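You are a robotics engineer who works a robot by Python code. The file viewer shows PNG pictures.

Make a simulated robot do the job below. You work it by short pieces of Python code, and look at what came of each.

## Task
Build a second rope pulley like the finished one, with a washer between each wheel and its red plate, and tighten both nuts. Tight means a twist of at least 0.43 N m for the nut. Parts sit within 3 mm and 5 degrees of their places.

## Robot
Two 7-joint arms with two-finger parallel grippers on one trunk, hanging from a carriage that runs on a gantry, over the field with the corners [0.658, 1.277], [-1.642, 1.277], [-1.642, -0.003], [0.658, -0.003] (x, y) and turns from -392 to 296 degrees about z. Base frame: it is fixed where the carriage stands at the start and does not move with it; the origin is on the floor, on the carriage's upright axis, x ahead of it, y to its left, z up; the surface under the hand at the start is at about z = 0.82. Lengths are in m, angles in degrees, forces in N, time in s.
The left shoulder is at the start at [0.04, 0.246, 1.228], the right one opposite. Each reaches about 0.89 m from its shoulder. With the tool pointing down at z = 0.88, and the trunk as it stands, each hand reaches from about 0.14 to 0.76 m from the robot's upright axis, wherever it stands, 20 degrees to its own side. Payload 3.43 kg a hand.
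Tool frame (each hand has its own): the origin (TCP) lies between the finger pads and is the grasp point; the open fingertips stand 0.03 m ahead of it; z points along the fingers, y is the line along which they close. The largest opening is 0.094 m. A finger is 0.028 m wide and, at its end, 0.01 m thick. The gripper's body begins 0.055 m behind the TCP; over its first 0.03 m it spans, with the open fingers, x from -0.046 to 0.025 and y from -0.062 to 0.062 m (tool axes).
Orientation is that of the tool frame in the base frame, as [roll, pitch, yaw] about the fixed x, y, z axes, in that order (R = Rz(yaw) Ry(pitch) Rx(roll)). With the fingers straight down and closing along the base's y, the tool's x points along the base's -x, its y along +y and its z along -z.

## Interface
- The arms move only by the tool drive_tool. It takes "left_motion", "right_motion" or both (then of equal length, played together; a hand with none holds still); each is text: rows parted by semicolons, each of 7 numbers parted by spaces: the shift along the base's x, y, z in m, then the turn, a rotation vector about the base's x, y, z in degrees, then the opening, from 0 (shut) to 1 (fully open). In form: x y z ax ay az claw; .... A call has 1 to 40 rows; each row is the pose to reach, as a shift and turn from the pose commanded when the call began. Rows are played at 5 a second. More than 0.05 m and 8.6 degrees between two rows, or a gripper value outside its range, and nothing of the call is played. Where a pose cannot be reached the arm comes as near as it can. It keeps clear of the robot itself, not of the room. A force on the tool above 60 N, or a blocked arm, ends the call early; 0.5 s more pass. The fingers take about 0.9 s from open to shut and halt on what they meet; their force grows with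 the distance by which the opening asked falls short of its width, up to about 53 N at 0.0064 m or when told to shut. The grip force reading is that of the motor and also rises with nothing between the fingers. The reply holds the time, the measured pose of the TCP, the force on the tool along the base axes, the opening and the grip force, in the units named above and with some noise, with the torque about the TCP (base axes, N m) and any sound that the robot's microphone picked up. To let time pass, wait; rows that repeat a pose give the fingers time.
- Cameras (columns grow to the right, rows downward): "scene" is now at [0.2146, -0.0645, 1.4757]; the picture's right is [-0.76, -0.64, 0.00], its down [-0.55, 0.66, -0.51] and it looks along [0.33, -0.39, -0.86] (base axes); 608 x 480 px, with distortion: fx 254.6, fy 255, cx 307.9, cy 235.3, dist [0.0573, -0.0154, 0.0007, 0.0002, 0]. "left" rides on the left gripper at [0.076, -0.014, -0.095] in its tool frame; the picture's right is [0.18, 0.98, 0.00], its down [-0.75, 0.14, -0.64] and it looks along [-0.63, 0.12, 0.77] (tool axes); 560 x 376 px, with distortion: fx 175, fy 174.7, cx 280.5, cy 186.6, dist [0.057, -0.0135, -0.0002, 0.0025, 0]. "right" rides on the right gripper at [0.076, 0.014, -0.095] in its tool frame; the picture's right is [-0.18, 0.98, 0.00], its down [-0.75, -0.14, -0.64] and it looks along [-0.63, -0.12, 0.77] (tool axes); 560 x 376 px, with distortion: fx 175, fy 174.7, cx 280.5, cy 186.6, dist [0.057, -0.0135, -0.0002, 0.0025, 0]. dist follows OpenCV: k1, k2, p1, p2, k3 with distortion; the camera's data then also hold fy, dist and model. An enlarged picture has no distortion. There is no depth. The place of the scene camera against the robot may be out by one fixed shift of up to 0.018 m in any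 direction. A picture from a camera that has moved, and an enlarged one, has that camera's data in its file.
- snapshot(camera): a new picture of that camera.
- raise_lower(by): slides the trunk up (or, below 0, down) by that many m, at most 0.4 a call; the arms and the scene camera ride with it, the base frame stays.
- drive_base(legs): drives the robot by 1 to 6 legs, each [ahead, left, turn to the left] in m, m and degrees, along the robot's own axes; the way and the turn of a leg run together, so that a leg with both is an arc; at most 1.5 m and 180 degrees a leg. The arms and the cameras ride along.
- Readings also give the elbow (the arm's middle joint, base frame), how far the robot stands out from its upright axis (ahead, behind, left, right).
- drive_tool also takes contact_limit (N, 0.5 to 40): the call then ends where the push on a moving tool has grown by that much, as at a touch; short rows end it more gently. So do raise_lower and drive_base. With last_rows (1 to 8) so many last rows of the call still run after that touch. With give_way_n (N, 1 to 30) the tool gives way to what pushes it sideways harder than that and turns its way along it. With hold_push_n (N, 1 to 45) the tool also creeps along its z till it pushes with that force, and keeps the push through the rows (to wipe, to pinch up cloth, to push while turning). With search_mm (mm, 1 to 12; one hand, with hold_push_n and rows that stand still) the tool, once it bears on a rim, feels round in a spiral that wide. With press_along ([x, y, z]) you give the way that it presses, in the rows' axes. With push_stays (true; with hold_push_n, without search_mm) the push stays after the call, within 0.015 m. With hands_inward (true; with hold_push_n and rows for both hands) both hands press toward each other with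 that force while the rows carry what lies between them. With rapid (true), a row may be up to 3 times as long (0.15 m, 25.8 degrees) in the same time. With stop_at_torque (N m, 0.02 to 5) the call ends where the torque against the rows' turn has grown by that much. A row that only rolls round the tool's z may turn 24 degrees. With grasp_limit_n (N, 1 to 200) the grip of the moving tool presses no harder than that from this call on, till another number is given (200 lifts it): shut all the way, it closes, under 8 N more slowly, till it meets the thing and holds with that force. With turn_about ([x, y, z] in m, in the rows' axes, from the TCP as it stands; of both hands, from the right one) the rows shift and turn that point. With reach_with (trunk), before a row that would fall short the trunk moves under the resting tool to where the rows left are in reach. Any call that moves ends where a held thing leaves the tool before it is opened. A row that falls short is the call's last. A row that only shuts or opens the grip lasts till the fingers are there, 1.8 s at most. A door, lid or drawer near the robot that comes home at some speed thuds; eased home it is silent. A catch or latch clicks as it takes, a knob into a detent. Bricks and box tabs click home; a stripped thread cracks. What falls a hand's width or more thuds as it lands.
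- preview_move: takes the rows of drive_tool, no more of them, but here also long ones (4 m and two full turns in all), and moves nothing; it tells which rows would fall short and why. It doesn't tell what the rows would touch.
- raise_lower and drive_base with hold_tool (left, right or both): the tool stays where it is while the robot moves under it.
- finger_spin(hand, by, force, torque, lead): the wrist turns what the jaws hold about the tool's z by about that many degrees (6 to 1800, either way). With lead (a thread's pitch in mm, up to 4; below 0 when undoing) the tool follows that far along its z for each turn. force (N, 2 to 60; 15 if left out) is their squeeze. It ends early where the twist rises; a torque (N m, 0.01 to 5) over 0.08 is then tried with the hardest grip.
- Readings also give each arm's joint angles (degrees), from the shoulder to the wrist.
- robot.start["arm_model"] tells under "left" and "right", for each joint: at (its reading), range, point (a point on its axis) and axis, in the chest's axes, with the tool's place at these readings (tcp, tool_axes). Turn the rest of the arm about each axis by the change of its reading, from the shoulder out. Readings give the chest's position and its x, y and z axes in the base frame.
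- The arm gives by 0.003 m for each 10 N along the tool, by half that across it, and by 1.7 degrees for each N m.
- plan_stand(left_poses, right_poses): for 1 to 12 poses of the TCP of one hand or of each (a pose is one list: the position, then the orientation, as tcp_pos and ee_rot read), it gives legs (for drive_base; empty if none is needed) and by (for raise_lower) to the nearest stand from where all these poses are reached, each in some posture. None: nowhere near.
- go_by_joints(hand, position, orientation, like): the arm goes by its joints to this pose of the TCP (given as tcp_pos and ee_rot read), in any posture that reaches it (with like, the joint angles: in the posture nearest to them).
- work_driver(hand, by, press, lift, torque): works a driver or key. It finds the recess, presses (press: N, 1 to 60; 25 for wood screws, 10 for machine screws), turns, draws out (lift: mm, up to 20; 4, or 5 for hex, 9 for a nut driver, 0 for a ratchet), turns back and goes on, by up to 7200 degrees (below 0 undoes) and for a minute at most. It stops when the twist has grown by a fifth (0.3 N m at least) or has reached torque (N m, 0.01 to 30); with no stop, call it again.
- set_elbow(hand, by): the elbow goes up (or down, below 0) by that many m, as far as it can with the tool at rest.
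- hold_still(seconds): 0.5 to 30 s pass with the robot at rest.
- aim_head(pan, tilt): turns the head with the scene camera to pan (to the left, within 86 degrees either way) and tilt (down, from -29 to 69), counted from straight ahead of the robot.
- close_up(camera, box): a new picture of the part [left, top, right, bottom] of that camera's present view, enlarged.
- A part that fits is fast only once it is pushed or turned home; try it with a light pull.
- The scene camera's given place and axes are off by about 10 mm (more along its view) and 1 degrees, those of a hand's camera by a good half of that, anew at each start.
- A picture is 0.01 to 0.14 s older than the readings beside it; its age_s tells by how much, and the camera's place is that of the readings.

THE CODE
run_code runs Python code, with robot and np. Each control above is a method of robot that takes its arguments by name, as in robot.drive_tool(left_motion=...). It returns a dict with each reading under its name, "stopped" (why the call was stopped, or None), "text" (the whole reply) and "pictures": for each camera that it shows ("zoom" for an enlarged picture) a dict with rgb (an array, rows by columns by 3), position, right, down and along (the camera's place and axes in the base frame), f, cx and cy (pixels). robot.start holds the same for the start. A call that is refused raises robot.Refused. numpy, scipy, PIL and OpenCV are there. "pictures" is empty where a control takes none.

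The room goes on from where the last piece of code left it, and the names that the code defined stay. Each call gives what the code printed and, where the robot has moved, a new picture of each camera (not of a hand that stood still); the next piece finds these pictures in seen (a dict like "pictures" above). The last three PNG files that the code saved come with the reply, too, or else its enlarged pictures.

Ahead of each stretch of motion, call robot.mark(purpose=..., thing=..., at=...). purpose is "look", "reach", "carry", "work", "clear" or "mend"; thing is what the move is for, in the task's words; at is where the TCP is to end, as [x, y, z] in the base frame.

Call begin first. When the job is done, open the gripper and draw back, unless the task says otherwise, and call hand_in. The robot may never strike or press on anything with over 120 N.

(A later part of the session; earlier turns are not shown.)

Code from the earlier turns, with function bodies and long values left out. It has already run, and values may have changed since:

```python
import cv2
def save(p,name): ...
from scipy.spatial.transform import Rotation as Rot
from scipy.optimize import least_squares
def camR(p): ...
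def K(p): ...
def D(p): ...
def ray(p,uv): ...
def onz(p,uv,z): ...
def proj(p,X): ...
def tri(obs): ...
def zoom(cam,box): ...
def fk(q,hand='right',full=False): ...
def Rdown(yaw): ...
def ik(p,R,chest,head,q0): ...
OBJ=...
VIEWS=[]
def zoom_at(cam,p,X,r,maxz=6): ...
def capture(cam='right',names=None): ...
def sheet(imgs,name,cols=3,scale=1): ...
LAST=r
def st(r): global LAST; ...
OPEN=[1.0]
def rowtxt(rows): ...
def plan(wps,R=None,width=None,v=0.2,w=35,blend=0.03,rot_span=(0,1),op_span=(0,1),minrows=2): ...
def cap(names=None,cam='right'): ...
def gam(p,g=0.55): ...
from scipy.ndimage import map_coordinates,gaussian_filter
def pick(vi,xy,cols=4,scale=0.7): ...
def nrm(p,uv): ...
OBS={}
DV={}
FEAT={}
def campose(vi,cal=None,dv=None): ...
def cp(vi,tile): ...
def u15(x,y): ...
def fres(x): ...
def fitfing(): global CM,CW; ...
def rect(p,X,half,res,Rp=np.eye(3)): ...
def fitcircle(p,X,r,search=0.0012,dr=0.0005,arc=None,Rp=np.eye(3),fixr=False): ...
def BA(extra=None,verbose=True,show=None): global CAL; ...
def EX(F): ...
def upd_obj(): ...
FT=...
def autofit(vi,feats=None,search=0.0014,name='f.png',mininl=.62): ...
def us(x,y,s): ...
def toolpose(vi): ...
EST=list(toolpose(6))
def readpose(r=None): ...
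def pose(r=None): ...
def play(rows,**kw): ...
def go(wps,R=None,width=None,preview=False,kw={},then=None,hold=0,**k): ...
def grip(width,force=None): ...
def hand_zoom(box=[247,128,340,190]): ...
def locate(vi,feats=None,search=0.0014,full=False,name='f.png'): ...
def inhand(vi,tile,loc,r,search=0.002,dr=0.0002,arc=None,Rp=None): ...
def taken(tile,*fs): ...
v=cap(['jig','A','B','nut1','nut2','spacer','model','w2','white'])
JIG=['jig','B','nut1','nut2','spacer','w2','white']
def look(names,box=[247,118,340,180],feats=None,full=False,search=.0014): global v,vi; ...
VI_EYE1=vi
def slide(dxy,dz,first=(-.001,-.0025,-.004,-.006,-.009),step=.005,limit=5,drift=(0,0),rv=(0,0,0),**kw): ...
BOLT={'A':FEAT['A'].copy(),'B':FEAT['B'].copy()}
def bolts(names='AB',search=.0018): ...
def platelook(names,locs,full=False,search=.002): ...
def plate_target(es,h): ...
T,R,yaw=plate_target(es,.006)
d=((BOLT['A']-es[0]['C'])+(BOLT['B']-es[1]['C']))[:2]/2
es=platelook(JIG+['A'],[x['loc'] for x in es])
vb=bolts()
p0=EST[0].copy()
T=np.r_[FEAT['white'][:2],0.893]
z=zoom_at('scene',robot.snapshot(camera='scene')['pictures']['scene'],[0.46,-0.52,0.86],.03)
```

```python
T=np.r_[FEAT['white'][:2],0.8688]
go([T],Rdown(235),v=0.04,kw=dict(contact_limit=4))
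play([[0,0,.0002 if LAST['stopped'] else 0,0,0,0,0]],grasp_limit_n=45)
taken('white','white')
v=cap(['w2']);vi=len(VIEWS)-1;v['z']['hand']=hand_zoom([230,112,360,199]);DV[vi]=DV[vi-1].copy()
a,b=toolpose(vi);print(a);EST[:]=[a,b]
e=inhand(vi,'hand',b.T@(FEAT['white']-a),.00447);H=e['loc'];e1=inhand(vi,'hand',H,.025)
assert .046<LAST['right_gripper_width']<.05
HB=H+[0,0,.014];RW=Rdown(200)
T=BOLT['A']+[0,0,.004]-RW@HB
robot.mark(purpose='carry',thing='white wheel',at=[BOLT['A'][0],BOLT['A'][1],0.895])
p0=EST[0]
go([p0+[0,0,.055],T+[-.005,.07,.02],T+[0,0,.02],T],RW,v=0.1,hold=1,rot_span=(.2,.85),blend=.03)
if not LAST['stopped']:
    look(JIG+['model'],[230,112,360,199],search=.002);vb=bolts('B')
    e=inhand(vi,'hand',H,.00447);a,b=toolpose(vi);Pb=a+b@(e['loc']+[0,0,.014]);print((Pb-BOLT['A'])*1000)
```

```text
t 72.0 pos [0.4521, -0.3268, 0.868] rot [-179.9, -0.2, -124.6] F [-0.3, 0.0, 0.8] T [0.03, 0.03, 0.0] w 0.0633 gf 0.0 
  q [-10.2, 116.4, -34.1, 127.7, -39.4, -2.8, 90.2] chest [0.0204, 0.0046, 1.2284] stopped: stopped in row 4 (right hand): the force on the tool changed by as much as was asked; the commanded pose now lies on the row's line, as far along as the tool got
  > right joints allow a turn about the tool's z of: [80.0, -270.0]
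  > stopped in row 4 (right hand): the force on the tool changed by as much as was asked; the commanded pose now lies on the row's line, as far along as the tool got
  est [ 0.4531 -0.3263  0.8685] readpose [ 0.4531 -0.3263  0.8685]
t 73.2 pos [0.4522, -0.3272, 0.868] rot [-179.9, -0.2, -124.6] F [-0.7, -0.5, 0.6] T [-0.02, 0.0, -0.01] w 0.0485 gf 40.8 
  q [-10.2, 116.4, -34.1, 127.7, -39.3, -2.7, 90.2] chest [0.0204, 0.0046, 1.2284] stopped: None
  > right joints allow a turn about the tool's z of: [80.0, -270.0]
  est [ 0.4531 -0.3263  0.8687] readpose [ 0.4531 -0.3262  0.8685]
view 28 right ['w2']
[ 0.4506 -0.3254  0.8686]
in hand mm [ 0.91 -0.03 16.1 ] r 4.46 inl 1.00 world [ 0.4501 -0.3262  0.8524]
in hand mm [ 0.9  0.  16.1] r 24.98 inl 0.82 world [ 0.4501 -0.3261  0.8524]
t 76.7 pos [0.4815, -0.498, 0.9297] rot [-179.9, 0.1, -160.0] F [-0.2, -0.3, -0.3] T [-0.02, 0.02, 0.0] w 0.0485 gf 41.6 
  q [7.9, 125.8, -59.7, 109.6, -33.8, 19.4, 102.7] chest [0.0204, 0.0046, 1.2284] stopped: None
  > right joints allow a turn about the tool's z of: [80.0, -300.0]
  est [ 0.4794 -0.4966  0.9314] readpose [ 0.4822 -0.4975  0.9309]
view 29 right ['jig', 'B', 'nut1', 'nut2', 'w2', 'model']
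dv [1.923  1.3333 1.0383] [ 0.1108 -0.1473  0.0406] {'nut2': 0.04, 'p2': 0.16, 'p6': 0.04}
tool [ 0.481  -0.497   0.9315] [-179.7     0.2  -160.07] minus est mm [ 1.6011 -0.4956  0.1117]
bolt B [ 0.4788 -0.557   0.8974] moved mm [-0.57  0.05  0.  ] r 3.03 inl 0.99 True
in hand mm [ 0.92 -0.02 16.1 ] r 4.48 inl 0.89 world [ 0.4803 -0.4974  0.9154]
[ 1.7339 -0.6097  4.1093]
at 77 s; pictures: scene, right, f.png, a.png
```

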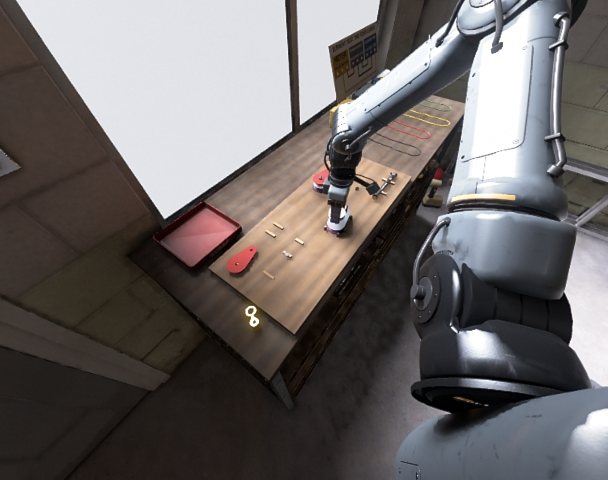

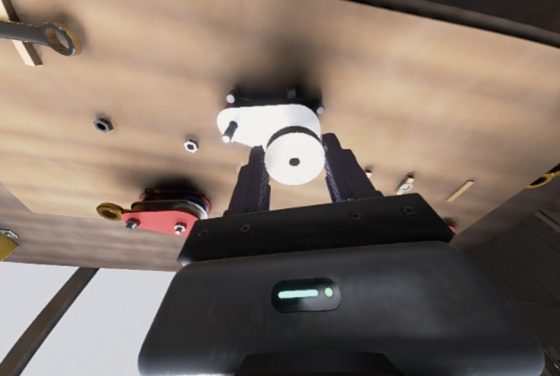

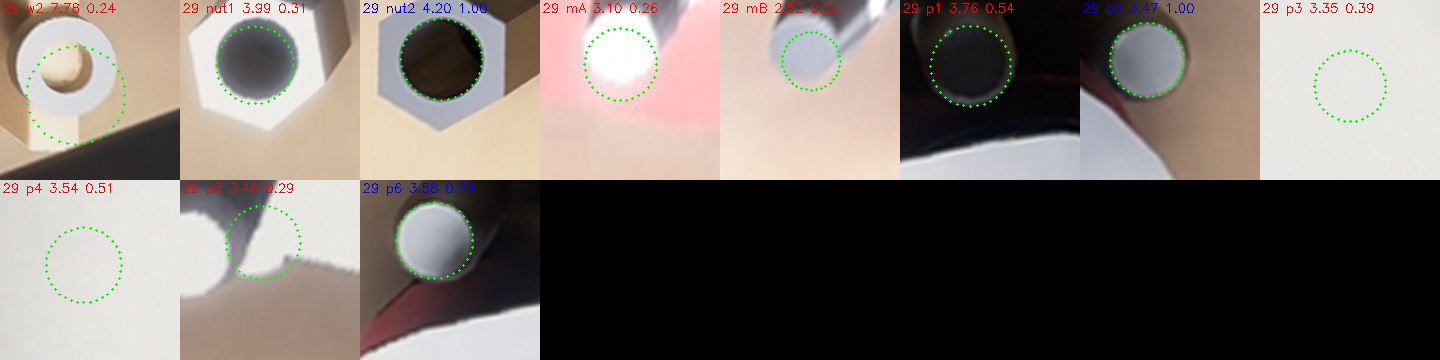

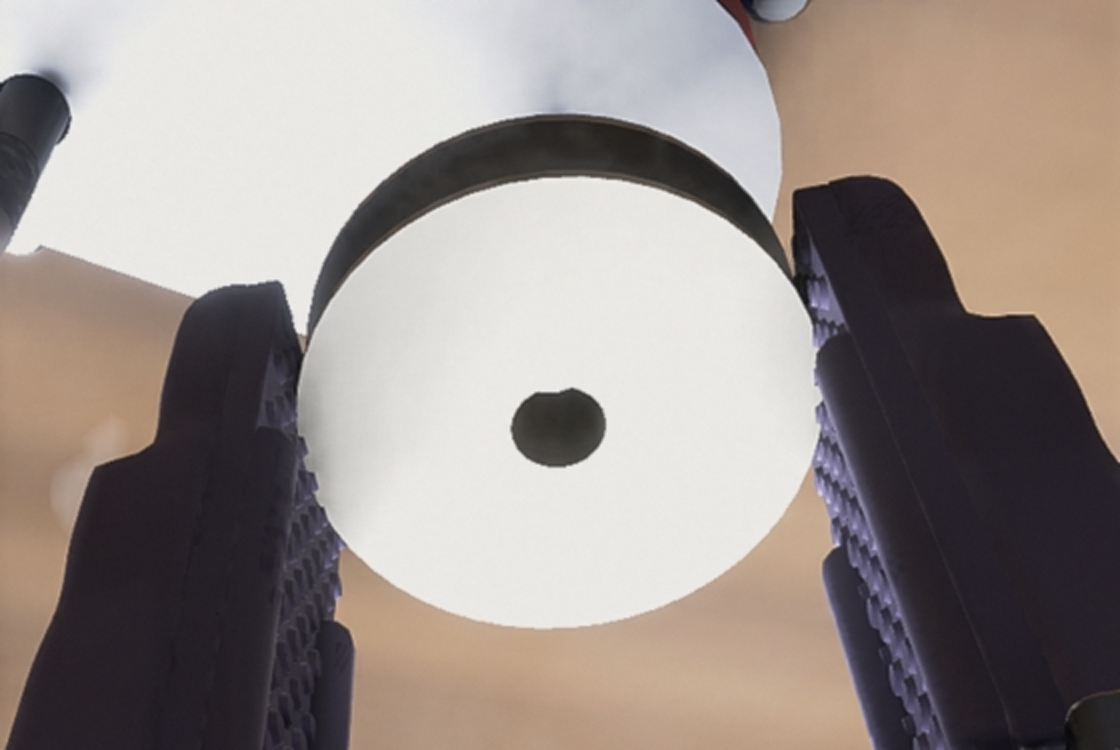

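```python
def pnp(vi,verbose=True):
    l=[(f,n,s) for (v_,f),(n,s) in OBS.items() if v_==vi]
    if not l: return
    X=np.array([FEAT[a[0]] for a in l]);n=np.array([np.r_[a[1],1]/np.linalg.norm(np.r_[a[1],1]) for a in l]);s=np.array([a[2] for a in l])
    def res(dv,det=False):
        o,R=campose(vi,None,dv);c=(X-o)@R;L=np.linalg.norm(c,axis=1)[:,None];e=c/L-n
        if det: return {a[0]:round(float(np.linalg.norm(e[k])*L[k,0]*1000),2) for k,a in enumerate(l)}
        ee=e/s[:,None];m=np.linalg.norm(ee,axis=1)[:,None]
        return np.r_[dv/np.r_[[.0009]*3,[.0015]*3],(ee/(1+(m/2)**2)**.35).ravel()]
    q=least_squares(res,DV.get(vi,np.zeros(6)),x_scale=.001);DV[vi]=q.x
    if verbose: print('dv',q.x[:3]*1000,np.degrees(q.x[3:]),res(q.x,True))
def locate(vi,feats=None,search=0.0014,full=False,name='f.png'):
    autofit(vi,feats,0.003,name,mininl=.7);pnp(vi,False)
    autofit(vi,feats,0.0009,name);pnp(vi)
    a,b=toolpose(vi);print('tool',a,Rot.from_matrix(b).as_euler('xyz',degrees=True).round(2),'minus est mm',(a-EST[0])*1000);EST[:]=[a,b]
locate(vi);vb=bolts('B')
e=inhand(vi,'hand',[.0007,0,.0164],.00447);H=e['loc'];a,b=toolpose(vi);Pb=a+b@(e['loc']+[0,0,.014]);print((Pb-BOLT['A'])*1000)
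sheet([gam(v['z']['model'],.7)],'a.png',1,2)
```

```text
dv [2.2488 1.3482 1.2455] [ 0.1297 -0.0543  0.0186] {'nut2': 0.09, 'p2': 0.04, 'p6': 0.04, 'w2': 0.04, 'nut1': 0.04, 'mB': 0.2}
tool [ 0.4812 -0.497   0.9316] [-179.75    0.12 -160.09] minus est mm [0.161  0.0207 0.0892]
bolt B [ 0.479  -0.557   0.8974] moved mm [-0.45  0.06  0.  ] r 3.03 inl 0.99 True
in hand mm [ 0.73 -0.03 16.4 ] r 4.48 inl 0.89 world [ 0.4806 -0.4974  0.9152]
[ 2.0311 -0.5211  3.904 ]
at 77 s; pictures: f.png, a.png
```

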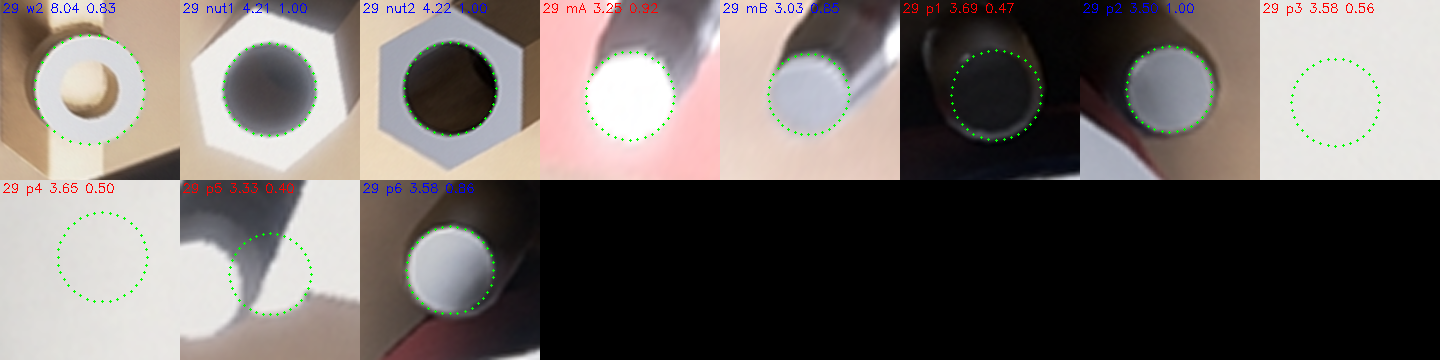

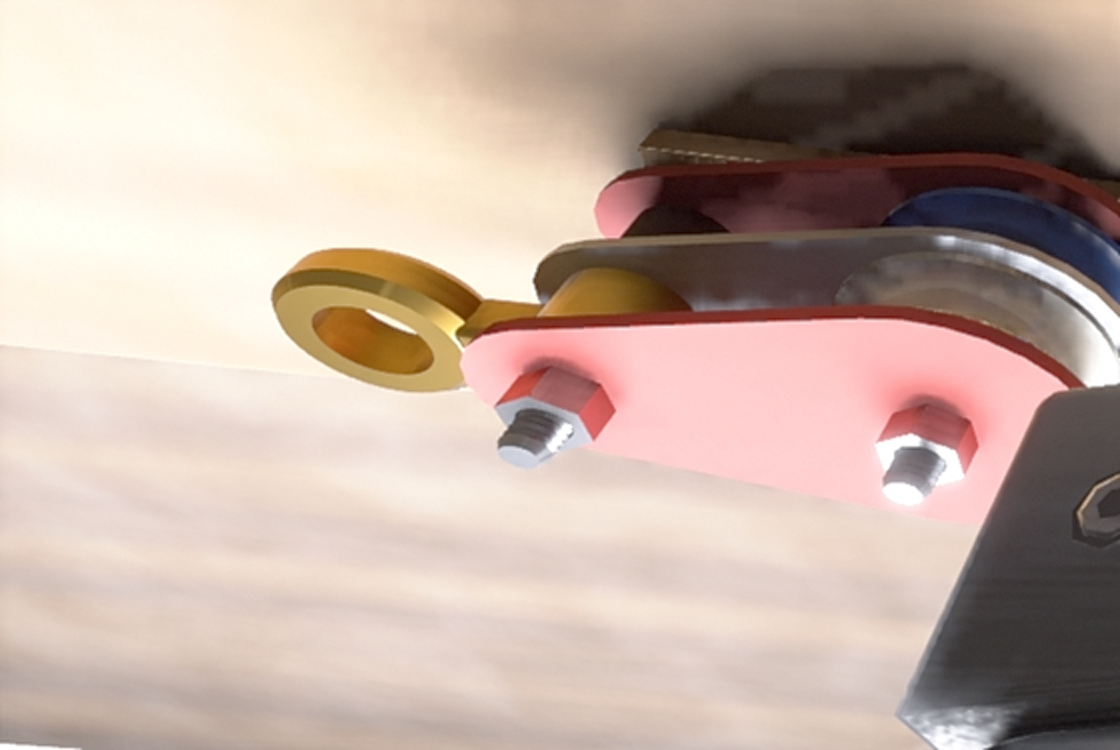

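```python
VI_MODEL=vi
slide((BOLT['A']-Pb)[:2]*.9,0.8932-EST[0][2],first=(-.0005,-.002,-.004,-.006,-.009))
look(JIG+['A','model'],[230,112,360,199]);vb=bolts()
e=inhand(vi,'hand',H,.025)
```

```text
t 80.1 pos [0.4784, -0.4967, 0.8945] rot [-179.8, 0.0, -160.1] F [-0.6, 1.3, -0.3] T [0.01, 0.01, 0.01] w 0.0485 gf 40.9 
  q [5.6, 121.1, -60.4, 107.8, -31.8, 16.0, 102.5] chest [0.0204, 0.0046, 1.2285] stopped: stopped in row 13 (right hand): the force on the tool changed by as much as was asked; the commanded pose now lies on the row's line, as far along as the tool got
  > right joints allow a turn about the tool's z of: [70.0, -300.0]
  > stopped in row 13 (right hand): the force on the tool changed by as much as was asked; the commanded pose now lies on the row's line, as far along as the tool got
  est [ 0.4795 -0.4966  0.8945] readpose [ 0.4795 -0.4966  0.8945]
view 30 right ['jig', 'B', 'nut1', 'nut2', 'w2', 'A', 'model']
dv [-0.0313 -0.1168  1.11  ] [ 0.0072 -0.0337 -0.074 ] {'nut1': 0.12, 'nut2': 0.11, 'mA': 0.2, 'mB': 0.09, 'p1': 0.02, 'p2': 0.04, 'p6': 0.03}
tool [ 0.4793 -0.4967  0.8947] [-179.8    -0.02 -160.09] minus est mm [-0.2278 -0.1234  0.2745]
bolt A [ 0.4786 -0.4972  0.8973] moved mm [-0.88  0.09  0.  ] r 3.02 inl 0.64 True
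bolt B [ 0.479  -0.557   0.8974] moved mm [-0.46  0.07  0.  ] r 3.04 inl 1.00 True
in hand mm [ 0.72 -0.04 16.4 ] r 25.03 inl 0.93 world [ 0.4787 -0.4971  0.8783]
at 80 s; pictures: scene, right, f.png, a.png
```

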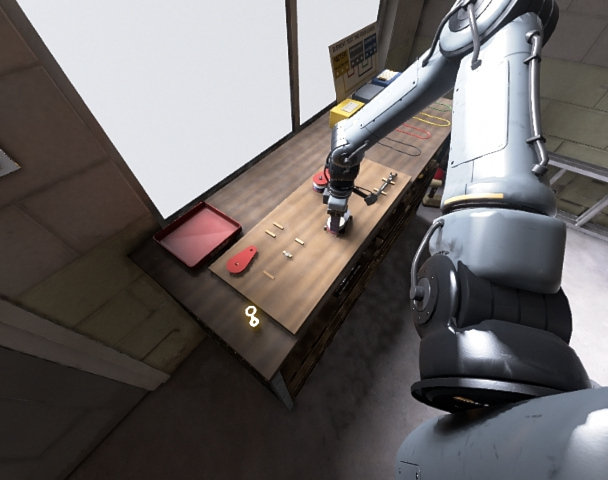

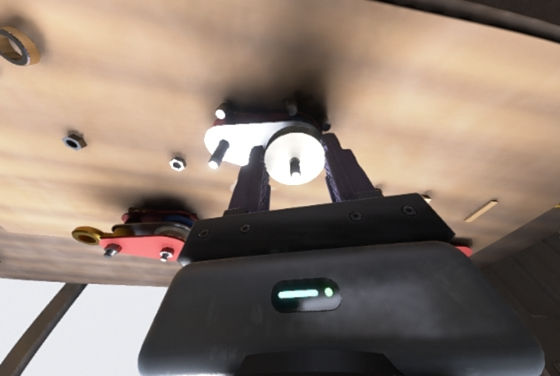

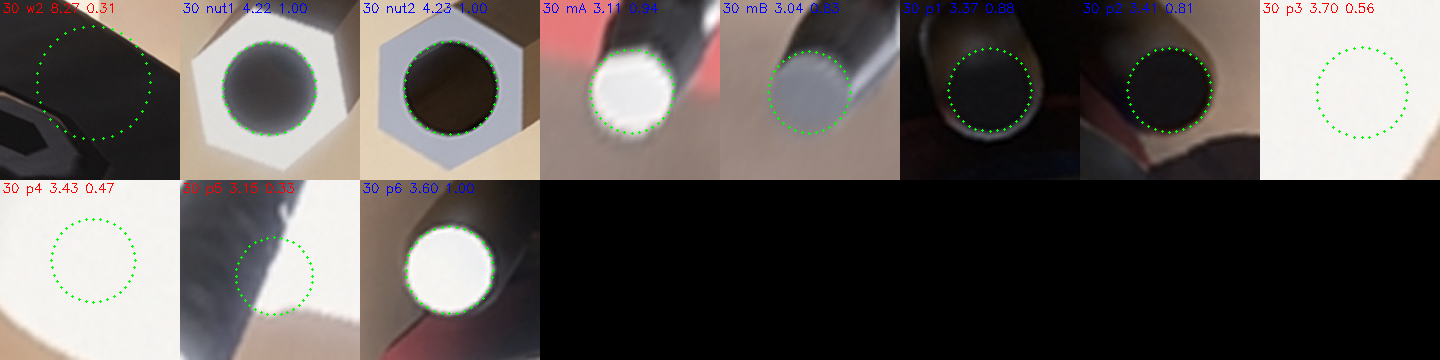

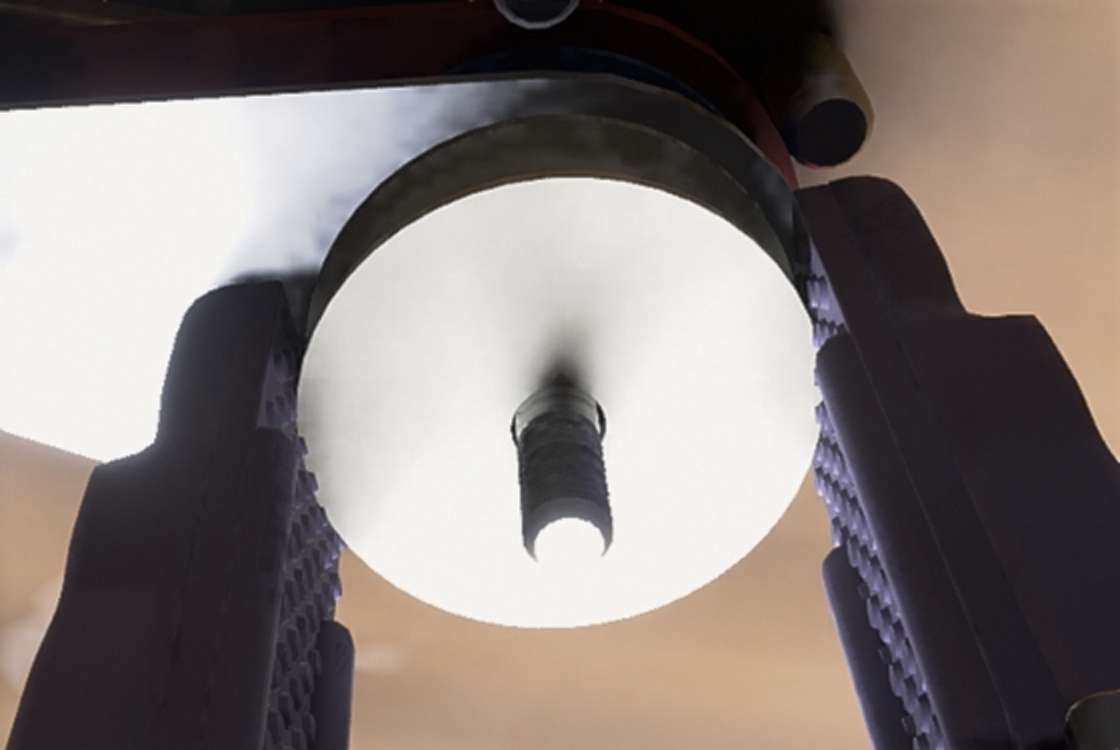

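```python
p0=EST[0].copy()
robot.mark(purpose='clear',thing='white wheel',at=list(p0+[0,0,.05]))
grip(0.057)
T=np.r_[FEAT['w2'][:2],0.892]
robot.mark(purpose='reach',thing='second washer',at=[T[0],T[1],0.8735])
go([p0+[0,0,.058],np.r_[T[:2],0.94],T],Rdown(180),0.028,rot_span=(.3,.9),op_span=(.3,.6),v=0.18,blend=.022,hold=1)
look(['w2','red','eye','jig','model'],[247,112,340,174])
```

```text
t 80.8 pos [0.4785, -0.4967, 0.8946] rot [-179.8, 0.0, -159.9] F [0.3, -0.7, 0.5] T [-0.03, 0.01, 0.01] w 0.0573 gf 0.1 
  q [5.6, 121.1, -60.4, 107.8, -31.8, 15.9, 102.5] chest [0.0204, 0.0046, 1.2286] stopped: None
  > right_mean force: [-0.09, -0.21, 0.72]
  > right joints allow a turn about the tool's z of: [70.0, -300.0]
  est [ 0.4793 -0.4967  0.8947] readpose [ 0.4797 -0.4968  0.8946]
t 83.3 pos [0.5409, -0.3224, 0.8917] rot [-179.7, 0.2, 179.8] F [0.1, 0.3, -0.4] T [0.01, 0.02, -0.03] w 0.0284 gf 0.0 
  q [-18.6, 110.5, -13.0, 113.4, -52.9, 5.6, 141.7] chest [0.0197, 0.0045, 1.2297] stopped: None
  > right joints allow a turn about the tool's z of: [30.0, -330.0]
  est [ 0.5394 -0.3223  0.892 ] readpose [ 0.5405 -0.3225  0.8924]
view 31 right ['w2', 'red', 'model']
dv [-1.2216 -0.1546 -0.6491] [-0.0034  0.0381 -0.0028] {'w2': 0.02}
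tool [ 0.539  -0.3225  0.8938] [-179.95    0.31  179.8 ] minus est mm [-0.3545 -0.1741  1.779 ]
at 83 s; pictures: scene, right, f.png, a.png
```

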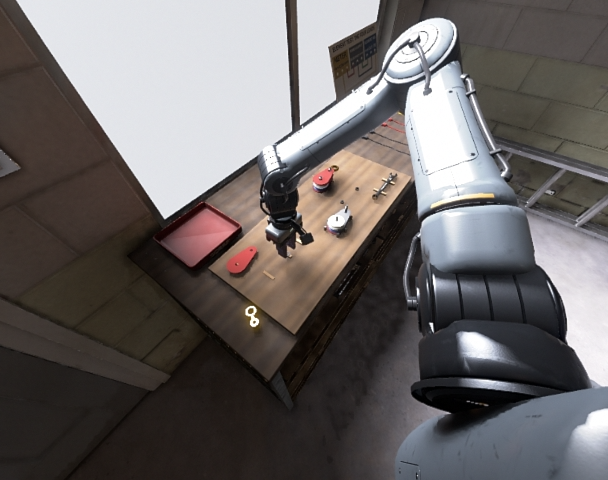

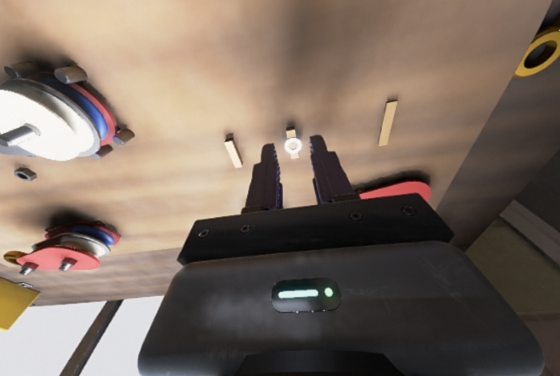

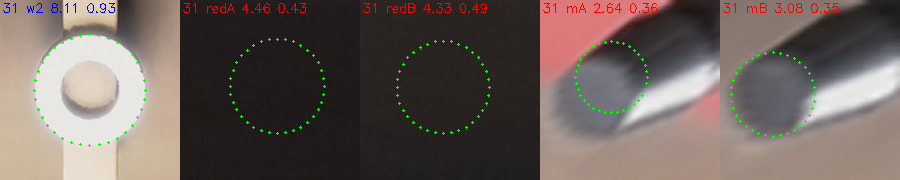

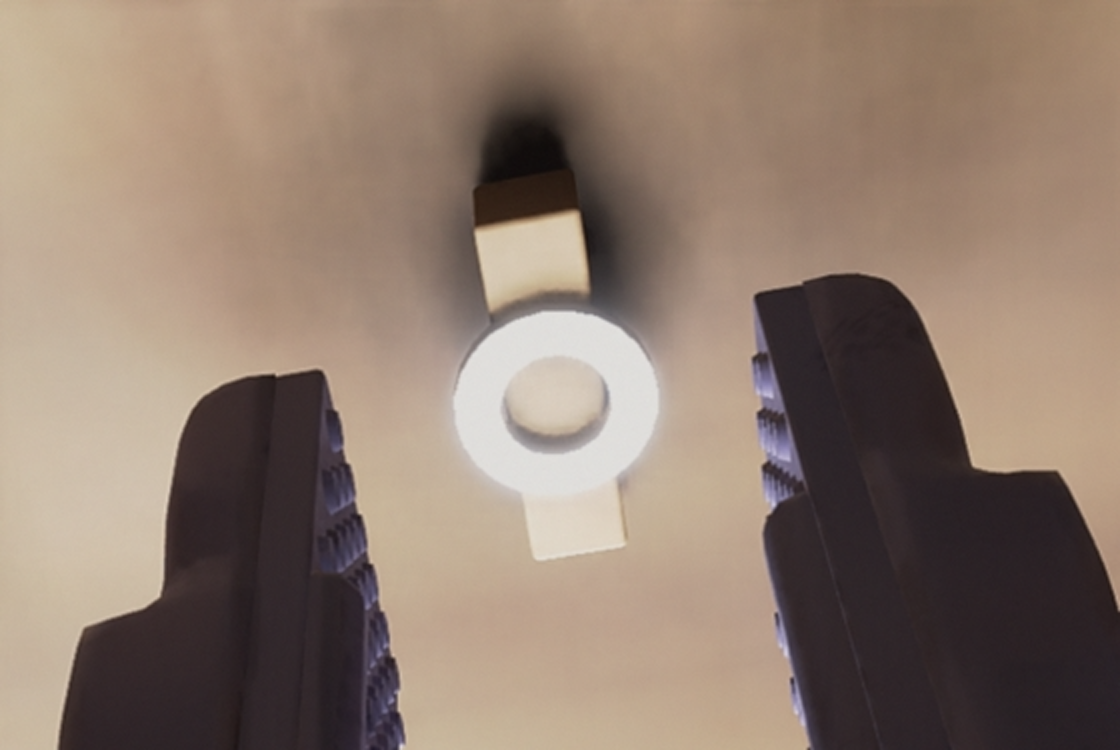

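```python
PINS=['p%d'%i for i in range(1,7)]
for f in PINS+['mA','mB']: OBJ[f]=(FEAT[f],.008);FT[f]=f
JIG=PINS+['mA','mB','nut1','nut2','A','B']
look(['w2']+JIG,[247,112,340,174])
T=np.r_[FEAT['w2'][:2],0.8733]
go([T],Rdown(180),v=0.05,then=0,kw=dict(grasp_limit_n=22))
taken('w2','w2')
look(JIG+['red'])
a,b=toolpose(vi);e=inhand(vi,'hand',b.T@(FEAT['w2']-a),.00425);H=e['loc']
assert .013<LAST['right_gripper_width']<.017
RW=Rdown(205)
T=BOLT['A']+[0,0,.005]-RW@H
robot.mark(purpose='carry',thing='second washer',at=[BOLT['A'][0],BOLT['A'][1],0.909])
p0=EST[0]
go([p0+[0,0,.05],T+[.02,.06,.022],T+[0,0,.022],T],RW,v=0.12,hold=1,rot_span=(.2,.85),blend=.03)
if not LAST['stopped']:
    look(JIG);vb=bolts()
    e=inhand(vi,'hand',H,.00425);print((e['C']-BOLT['A'])*1000);sheet(vb+[e['vis']],'b.png',4)
```

```text
view 32 right ['w2', 'p2', 'p3', 'p4', 'mA']
dv [-0.807  -0.3481 -1.2535] [0.038  0.0713 0.0456] {'w2': 0.01, 'p3': 0.08, 'mA': 0.06, 'p2': 0.05}
tool [ 0.5394 -0.3226  0.8931] [-179.99    0.28  179.85] minus est mm [ 0.3559 -0.0478 -0.6543]
t 85.2 pos [0.5385, -0.3232, 0.872] rot [-180.0, -0.4, 179.8] F [-1.3, -0.3, -0.5] T [-0.01, 0.02, 0.0] w 0.0152 gf 14.0 
  q [-24.6, 108.6, -8.9, 111.4, -52.4, 4.4, 140.7] chest [0.0196, 0.0045, 1.2297] stopped: None
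  > right_mean force: [0.22, 0.11, -0.13]
  > right joints allow a turn about the tool's z of: [40.0, -330.0]
  est [ 0.5394 -0.3223  0.8733] readpose [ 0.5395 -0.3228  0.8725]
view 33 right ['p3', 'p4', 'mA', 'red']
dv [-0.0086 -0.0266 -0.2358] [0.035  0.056  0.1087] {'p3': 0.05, 'mA': 0.13}
tool [ 0.5391 -0.3226  0.8723] [-179.96   -0.56  179.79] minus est mm [-0.3138 -0.3208 -0.9565]
in hand mm [-0.42 -0.03 24.27] r 4.25 inl 0.86 world [ 0.5393 -0.3227  0.8481]
t 88.4 pos [0.4789, -0.4983, 0.9255] rot [-179.8, 0.3, -155.0] F [0.5, 0.4, 1.0] T [-0.04, 0.03, -0.01] w 0.015 gf 20.2 
  q [7.2, 125.8, -60.5, 109.9, -32.0, 18.9, 97.9] chest [0.0185, 0.0044, 1.2289] stopped: None
  > right joints allow a turn about the tool's z of: [80.0, -290.0]
  est [ 0.4782 -0.4973  0.9266] readpose [ 0.4784 -0.4979  0.9265]
view 34 right ['p1', 'p2', 'p3', 'p4', 'p5', 'p6', 'mA', 'mB', 'nut1', 'nut2', 'A', 'B']
dv [-0.5326  0.4736  0.1298] [ 0.0311  0.0509 -0.025 ] {'nut1': 0.2, 'nut2': 0.26, 'mA': 0.14, 'mB': 0.14, 'p1': 0.06, 'p2': 0.05, 'p6': 0.05}
tool [ 0.4787 -0.4973  0.926 ] [-179.8     0.44 -155.02] minus est mm [ 0.4695  0.0035 -0.587 ]
bolt A [ 0.4785 -0.4973  0.8973] moved mm [-1.01 -0.07  0.  ] r 3.03 inl 0.31 False
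bolt B [ 0.4788 -0.5571  0.8974] moved mm [-0.61 -0.02  0.  ] r 3.03 inl 1.00 True
in hand mm [-0.33 -0.06 24.27] r 4.35 inl 0.62 world [ 0.4792 -0.4972  0.9017]
[ 0.605  -0.058   4.4172]
at 88 s; pictures: scene, right, f.png, a.png, b.png
```

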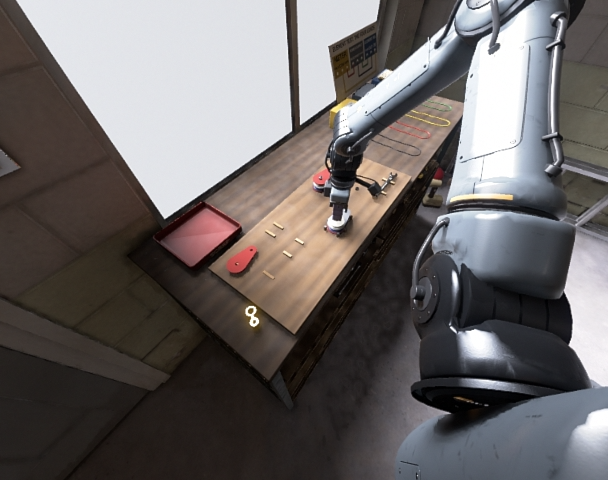

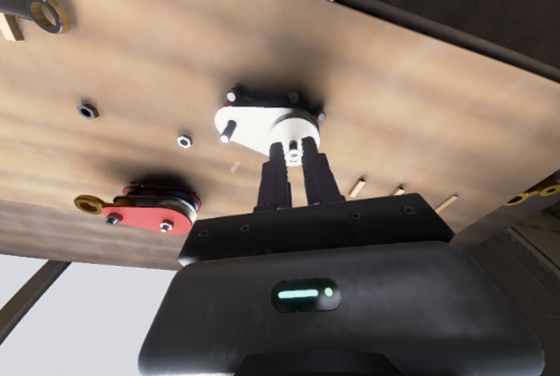

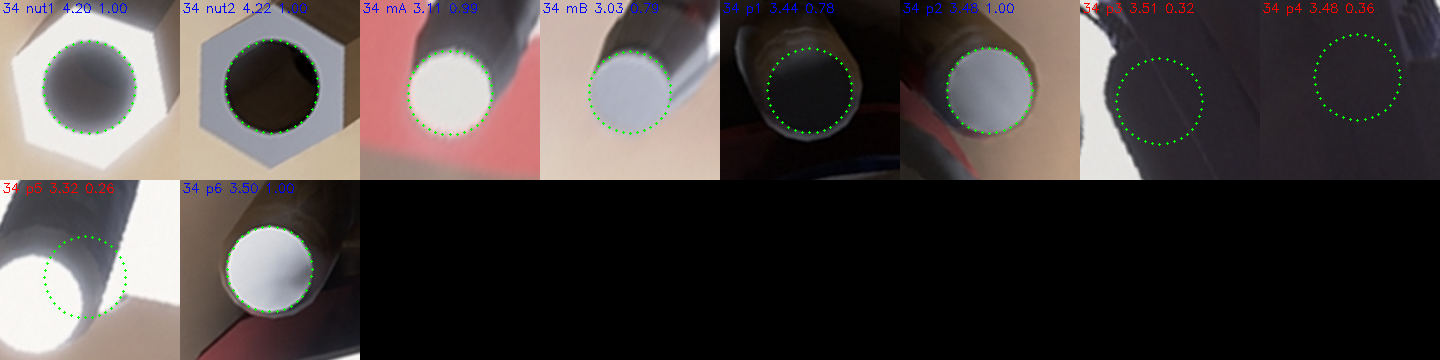

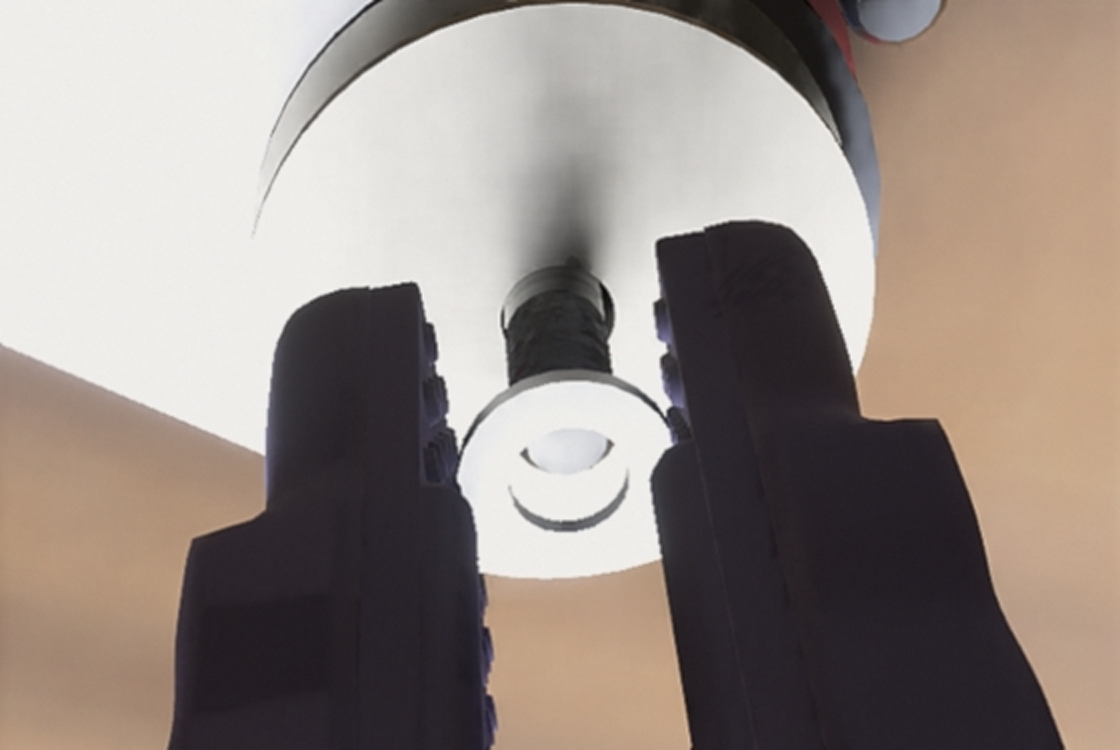

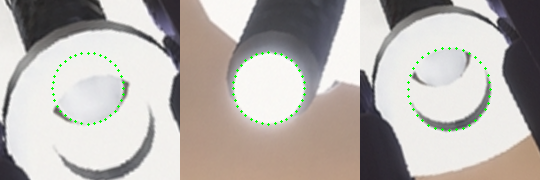

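```python
slide((BOLT['A']-e['C'])[:2]*.9,0.9093-EST[0][2],first=(-.001,-.0025,-.004,-.006,-.009),limit=4)
look(JIG);vb=bolts()
e=inhand(vi,'hand',H,.008)
# eye pose from stored views
ev=[(0,'eye'),(3,'eye'),(VI_EYE1,'eye')]
ax=FEAT['eyeR']-FEAT['eyeH'];az=np.degrees(np.arctan2(ax[1],ax[0]));print('eye azimuth',az,np.linalg.norm(ax[:2]),ax[2])
vis=[]
for tilt in (0,6):
    Rp=Rot.from_euler('ZY',[az,tilt],degrees=True).as_matrix()
    for k,t in ev:
        im=rect(cp(k,t),FEAT['eyeH']+Rp[:,0]*.018,.036,.00018,Rp);vis.append(im)
sheet(vis,'b.png',3)
# model ring
ob=[]
for k in (5,6,VI_MODEL):
    e_=fitcircle(cp(k,'model'),[0.63,-0.723,0.876],.008,.003,.001);print(k,e_['C'],e_['r'],e_['inl']);ob.append((cp(k,'model'),proj(cp(k,'model'),e_['C'])[0]))
print(tri(ob),FEAT['mB'])
```

```text
t 90.5 pos [0.4766, -0.4973, 0.9095] rot [-179.8, 0.3, -155.1] F [-0.4, -1.0, 0.1] T [0.0, 0.0, 0.01] w 0.015 gf 20.2 
  q [6.6, 123.5, -60.7, 109.1, -31.6, 17.1, 97.7] chest [0.0185, 0.0044, 1.2289] stopped: None
  > right joints allow a turn about the tool's z of: [80.0, -300.0]
  est [ 0.4781 -0.4973  0.9093] readpose [ 0.4777 -0.497   0.9102]
view 35 right ['p1', 'p2', 'p3', 'p4', 'p5', 'p6', 'mA', 'mB', 'nut1', 'nut2', 'A', 'B']
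dv [0.2749 0.5354 1.3358] [ 0.0044  0.0024 -0.0211] {'nut1': 0.19, 'nut2': 0.23, 'mA': 0.1, 'mB': 0.11, 'p1': 0.05, 'p2': 0.05, 'p6': 0.01}
tool [ 0.4782 -0.4966  0.9098] [-179.79    0.35 -155.02] minus est mm [0.0409 0.6302 0.4575]
bolt A [ 0.4785 -0.4972  0.8973] moved mm [-0.95  0.09  0.  ] r 3.02 inl 0.68 True
bolt B [ 0.4789 -0.557   0.8974] moved mm [-0.56  0.11  0.  ] r 3.04 inl 1.00 True
in hand mm [-0.48  0.04 24.27] r 8.12 inl 0.46 world [ 0.4787 -0.4964  0.8855]
eye azimuth -28.0500328549888 0.034054080592844406 -0.007167730429514241
5 [ 0.6304 -0.724   0.876 ] 0.008948866170409613 0.9166666666666666
6 [ 0.631  -0.7251  0.876 ] 0.008750404666269395 0.7361111111111112
29 [ 0.6314 -0.724   0.876 ] 0.00894493899486233 0.9444444444444444
(array([ 0.6296, -0.7223,  0.8771]), [np.float64(0.1), np.float64(0.1), np.float64(0.1)]) [ 0.6298 -0.6877  0.8966]
at 91 s; pictures: scene, right, f.png, a.png, b.png
```

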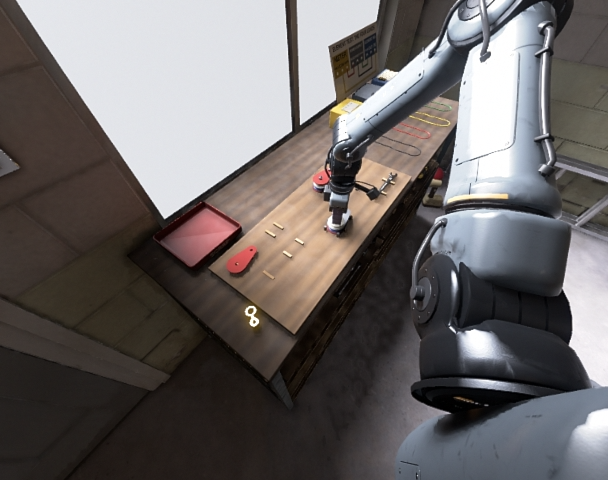

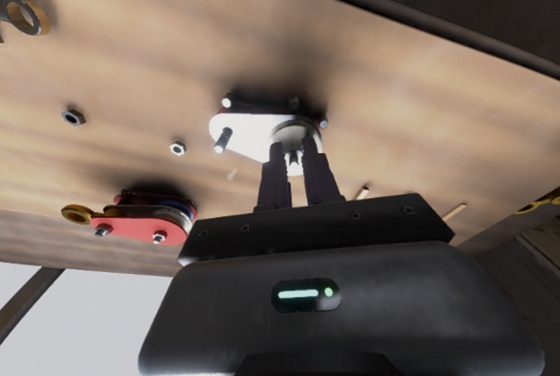

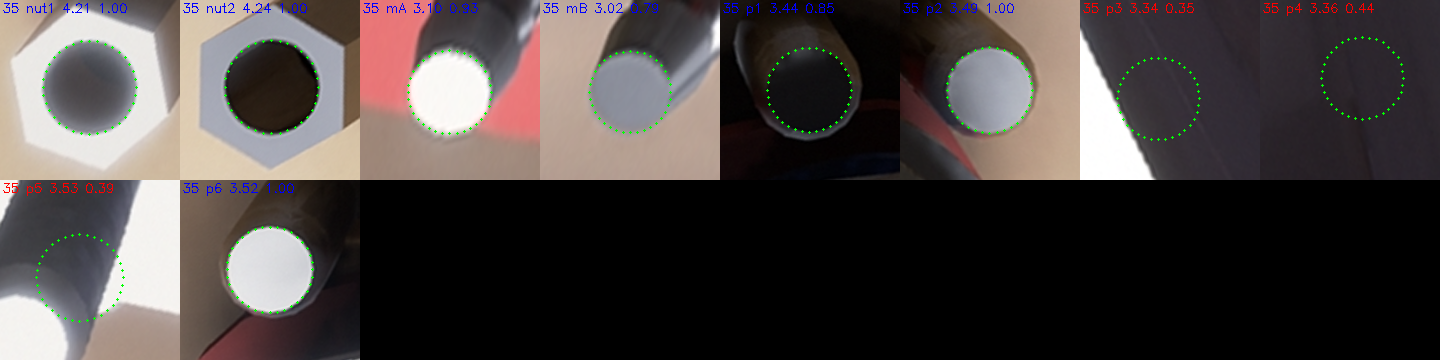

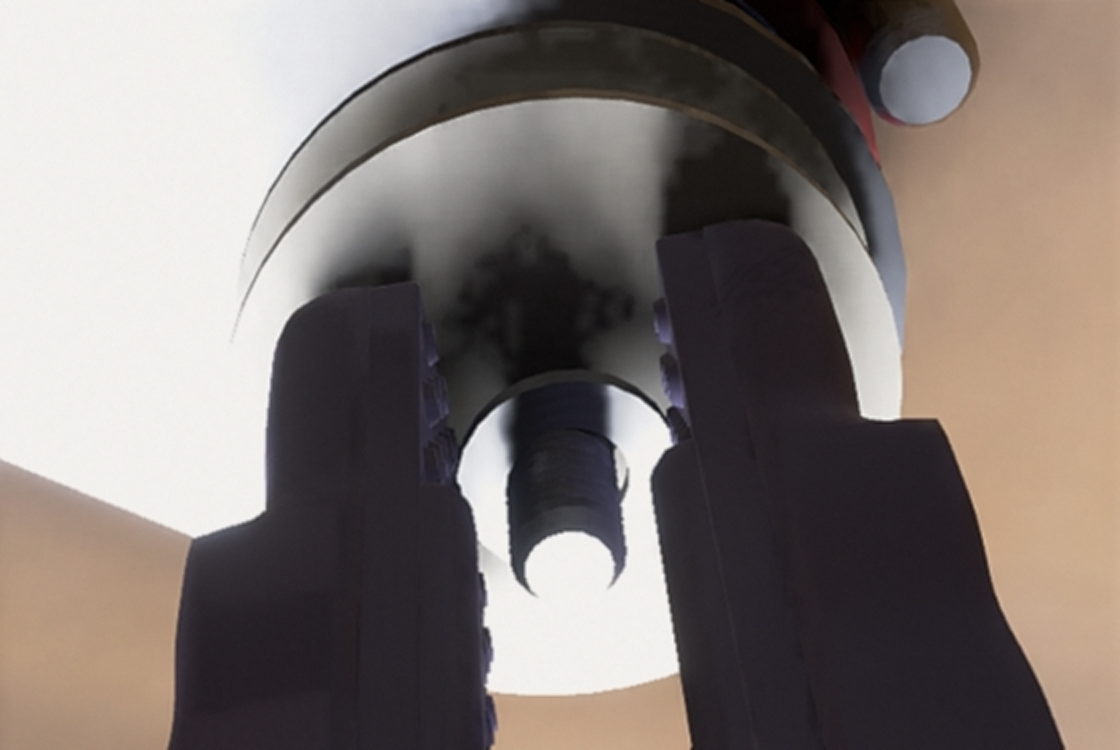

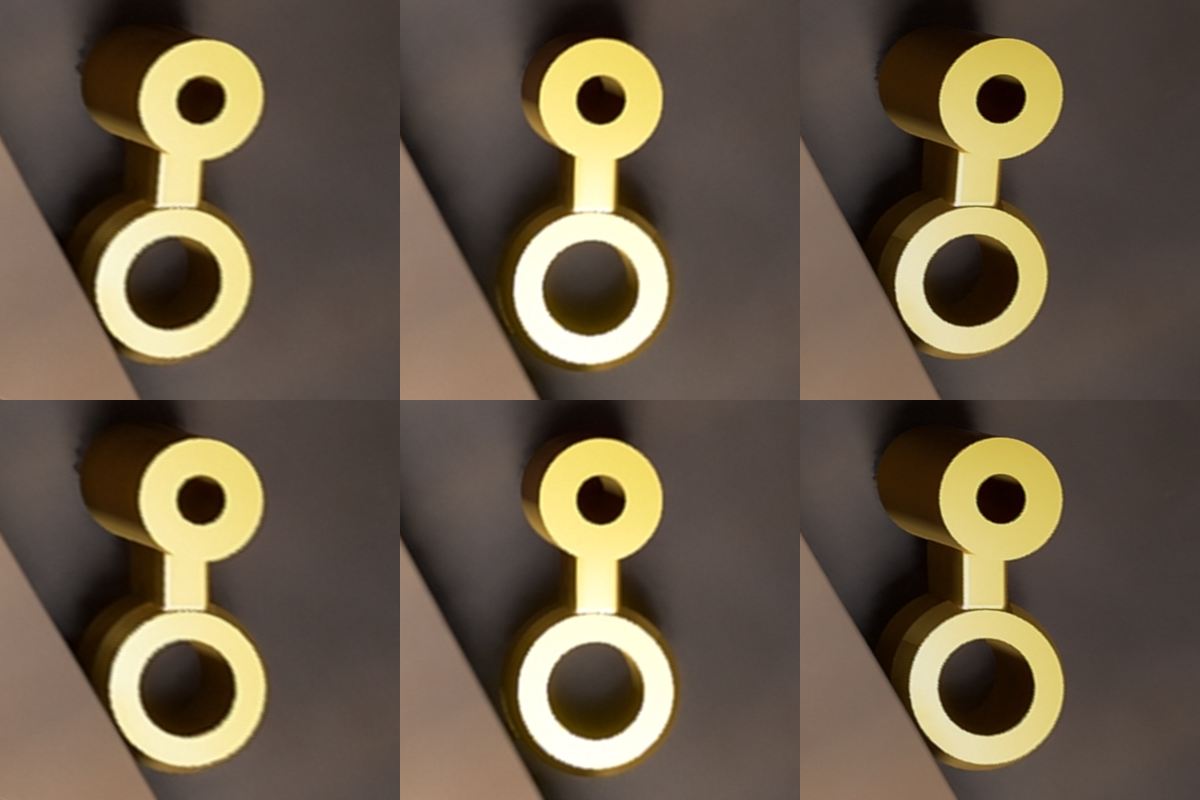

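```python
def eyefit(ev,tilt,hub,ring,show=None):
    for it in range(2):
        ax=ring-hub;az=np.degrees(np.arctan2(ax[1],ax[0]));Rp=Rot.from_euler('ZY',[az,tilt],degrees=True).as_matrix();out=[];vis=[]
        for X,r in ((hub,.0045),(ring,.0089)):
            ob=[]
            for k,t in ev:
                p=cp(k,t);e=fitcircle(p,X,r,.0015,.0002,Rp=Rp);vis.append(e['vis'])
                if it: print(k,round(e['r']*1000,2),round(e['inl'],2),end='; ')
                if e['inl']>.6: ob.append((p,proj(p,e['C'])[0]))
            X,rs=tri(ob);out.append(X)
            if it: print(X,rs)
        hub,ring=out
    ax=ring-hub;az=np.degrees(np.arctan2(ax[1],ax[0]));print('az',az,'len',np.linalg.norm(ax)*1000,'slope',np.degrees(np.arctan2(-ax[2],np.linalg.norm(ax[:2]))))
    if show: sheet(vis,show,len(ev))
    return hub,ring,az
hub,ring,az=eyefit(ev,5.7,FEAT['eyeH'],FEAT['eyeR'],'b.png')
# tilt from roundness of the ring's top edge
def edgepts(p,X,r,Rp,arc=None,w=.0007):
    a=np.radians(np.arange(0,360,3.)) if arc is None else np.concatenate([np.radians(np.arange(s,e,3.)) for s,e in arc])
    o=np.linspace(-w,w,57);P=X+((r+o)[:,None,None]*(np.cos(a)[:,None]*Rp[:,0]+np.sin(a)[:,None]*Rp[:,1])[None])
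    uv=proj(p,P.reshape(-1,3)).reshape(len(o),len(a),2).astype(np.float32)
    I=cv2.remap(gaussian_filter(p['rgb'].astype(np.float32),(.7,.7,0)),uv[...,0],uv[...,1],cv2.INTER_CUBIC)
    g=np.linalg.norm(np.gradient(gaussian_filter(I,(2,0,0),mode='nearest'),axis=0),axis=-1);j=g.argmax(0);ok=(j>2)&(j<len(o)-3)
    uv=uv[j,np.arange(len(a))][ok];n=np.c_[(uv[:,0]-p['cx'])/p['f'],(uv[:,1]-p['cy'])/p['f'],np.ones(len(uv))]
    return p['position'],n@camR(p).T
def eyetilt(ev,hub,ring,az,tilt):
    Rp=Rot.from_euler('ZY',[az,tilt],degrees=True).as_matrix();S=[]
    for k,t in ev:
        p=cp(k,t)
        for X,r,arc in ((hub,.011,[(30,330)]),(ring,.0089,None),(ring,.014,[(-150,150)])): S.append((X,r,edgepts(p,X,r,Rp,arc)))
    def res(x):
        Rp=Rot.from_euler('ZYX',[az,x[0],x[1]],degrees=True).as_matrix();out=[[x[1]*.5]]
        for i,(X,r,(o,d)) in enumerate(S):
            t=((X-o)@Rp[:,2])/(d@Rp[:,2]);P=(o+t[:,None]*d-X)@Rp*1000;c=x[2+3*i:5+3*i]
            out.append(np.hypot(P[:,0]-c[0],P[:,1]-c[1])-r*1000-c[2])
        return np.concatenate(out)
    q=least_squares(res,np.r_[tilt,0,np.zeros(3*len(S))],loss='cauchy',f_scale=.06);print('tilt',q.x[:2],q.x[4::3]);return q.x[0]
tilt=eyetilt(ev,hub,ring,az,5.7)
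def Reye(az,tilt): return Rot.from_euler('ZY',[az,tilt],degrees=True).as_matrix()@np.diag([1,-1,-1.])
RE=Reye(az,tilt);TE=hub-RE@[0,0,.019];TP=TE-RE@[0,0,.03];print(TE,TP)
p0=EST[0].copy();OPENsave=OPEN[0]
go([p0+[0,0,.045],np.r_[TP[:2],0.94],TP,TE],RE,0.03,rot_span=(.1,.85),v=0.2,w=42,blend=.02,preview=True)
```

```text
0 4.3 1.0; 3 4.37 1.0; 13 4.4 1.0; [ 0.4807 -0.1174  0.8373] [np.float64(0.1), np.float64(0.0), np.float64(0.1)]
0 8.72 1.0; 3 8.76 1.0; 13 8.81 1.0; [ 0.511  -0.1337  0.8306] [np.float64(0.0), np.float64(0.1), np.float64(0.1)]
az -28.3628019440056 len 35.11263235331725 slope 11.00011724310303
tilt [5.4786 0.0155] [ 0.1087 -0.0726  0.0991  0.0916 -0.0988  0.0963  0.0714 -0.0641  0.0653]
[ 0.4823 -0.1182  0.8562] [ 0.4848 -0.1196  0.886 ]
27 every row is in reach
at 91 s; pictures: scene, b.png
```

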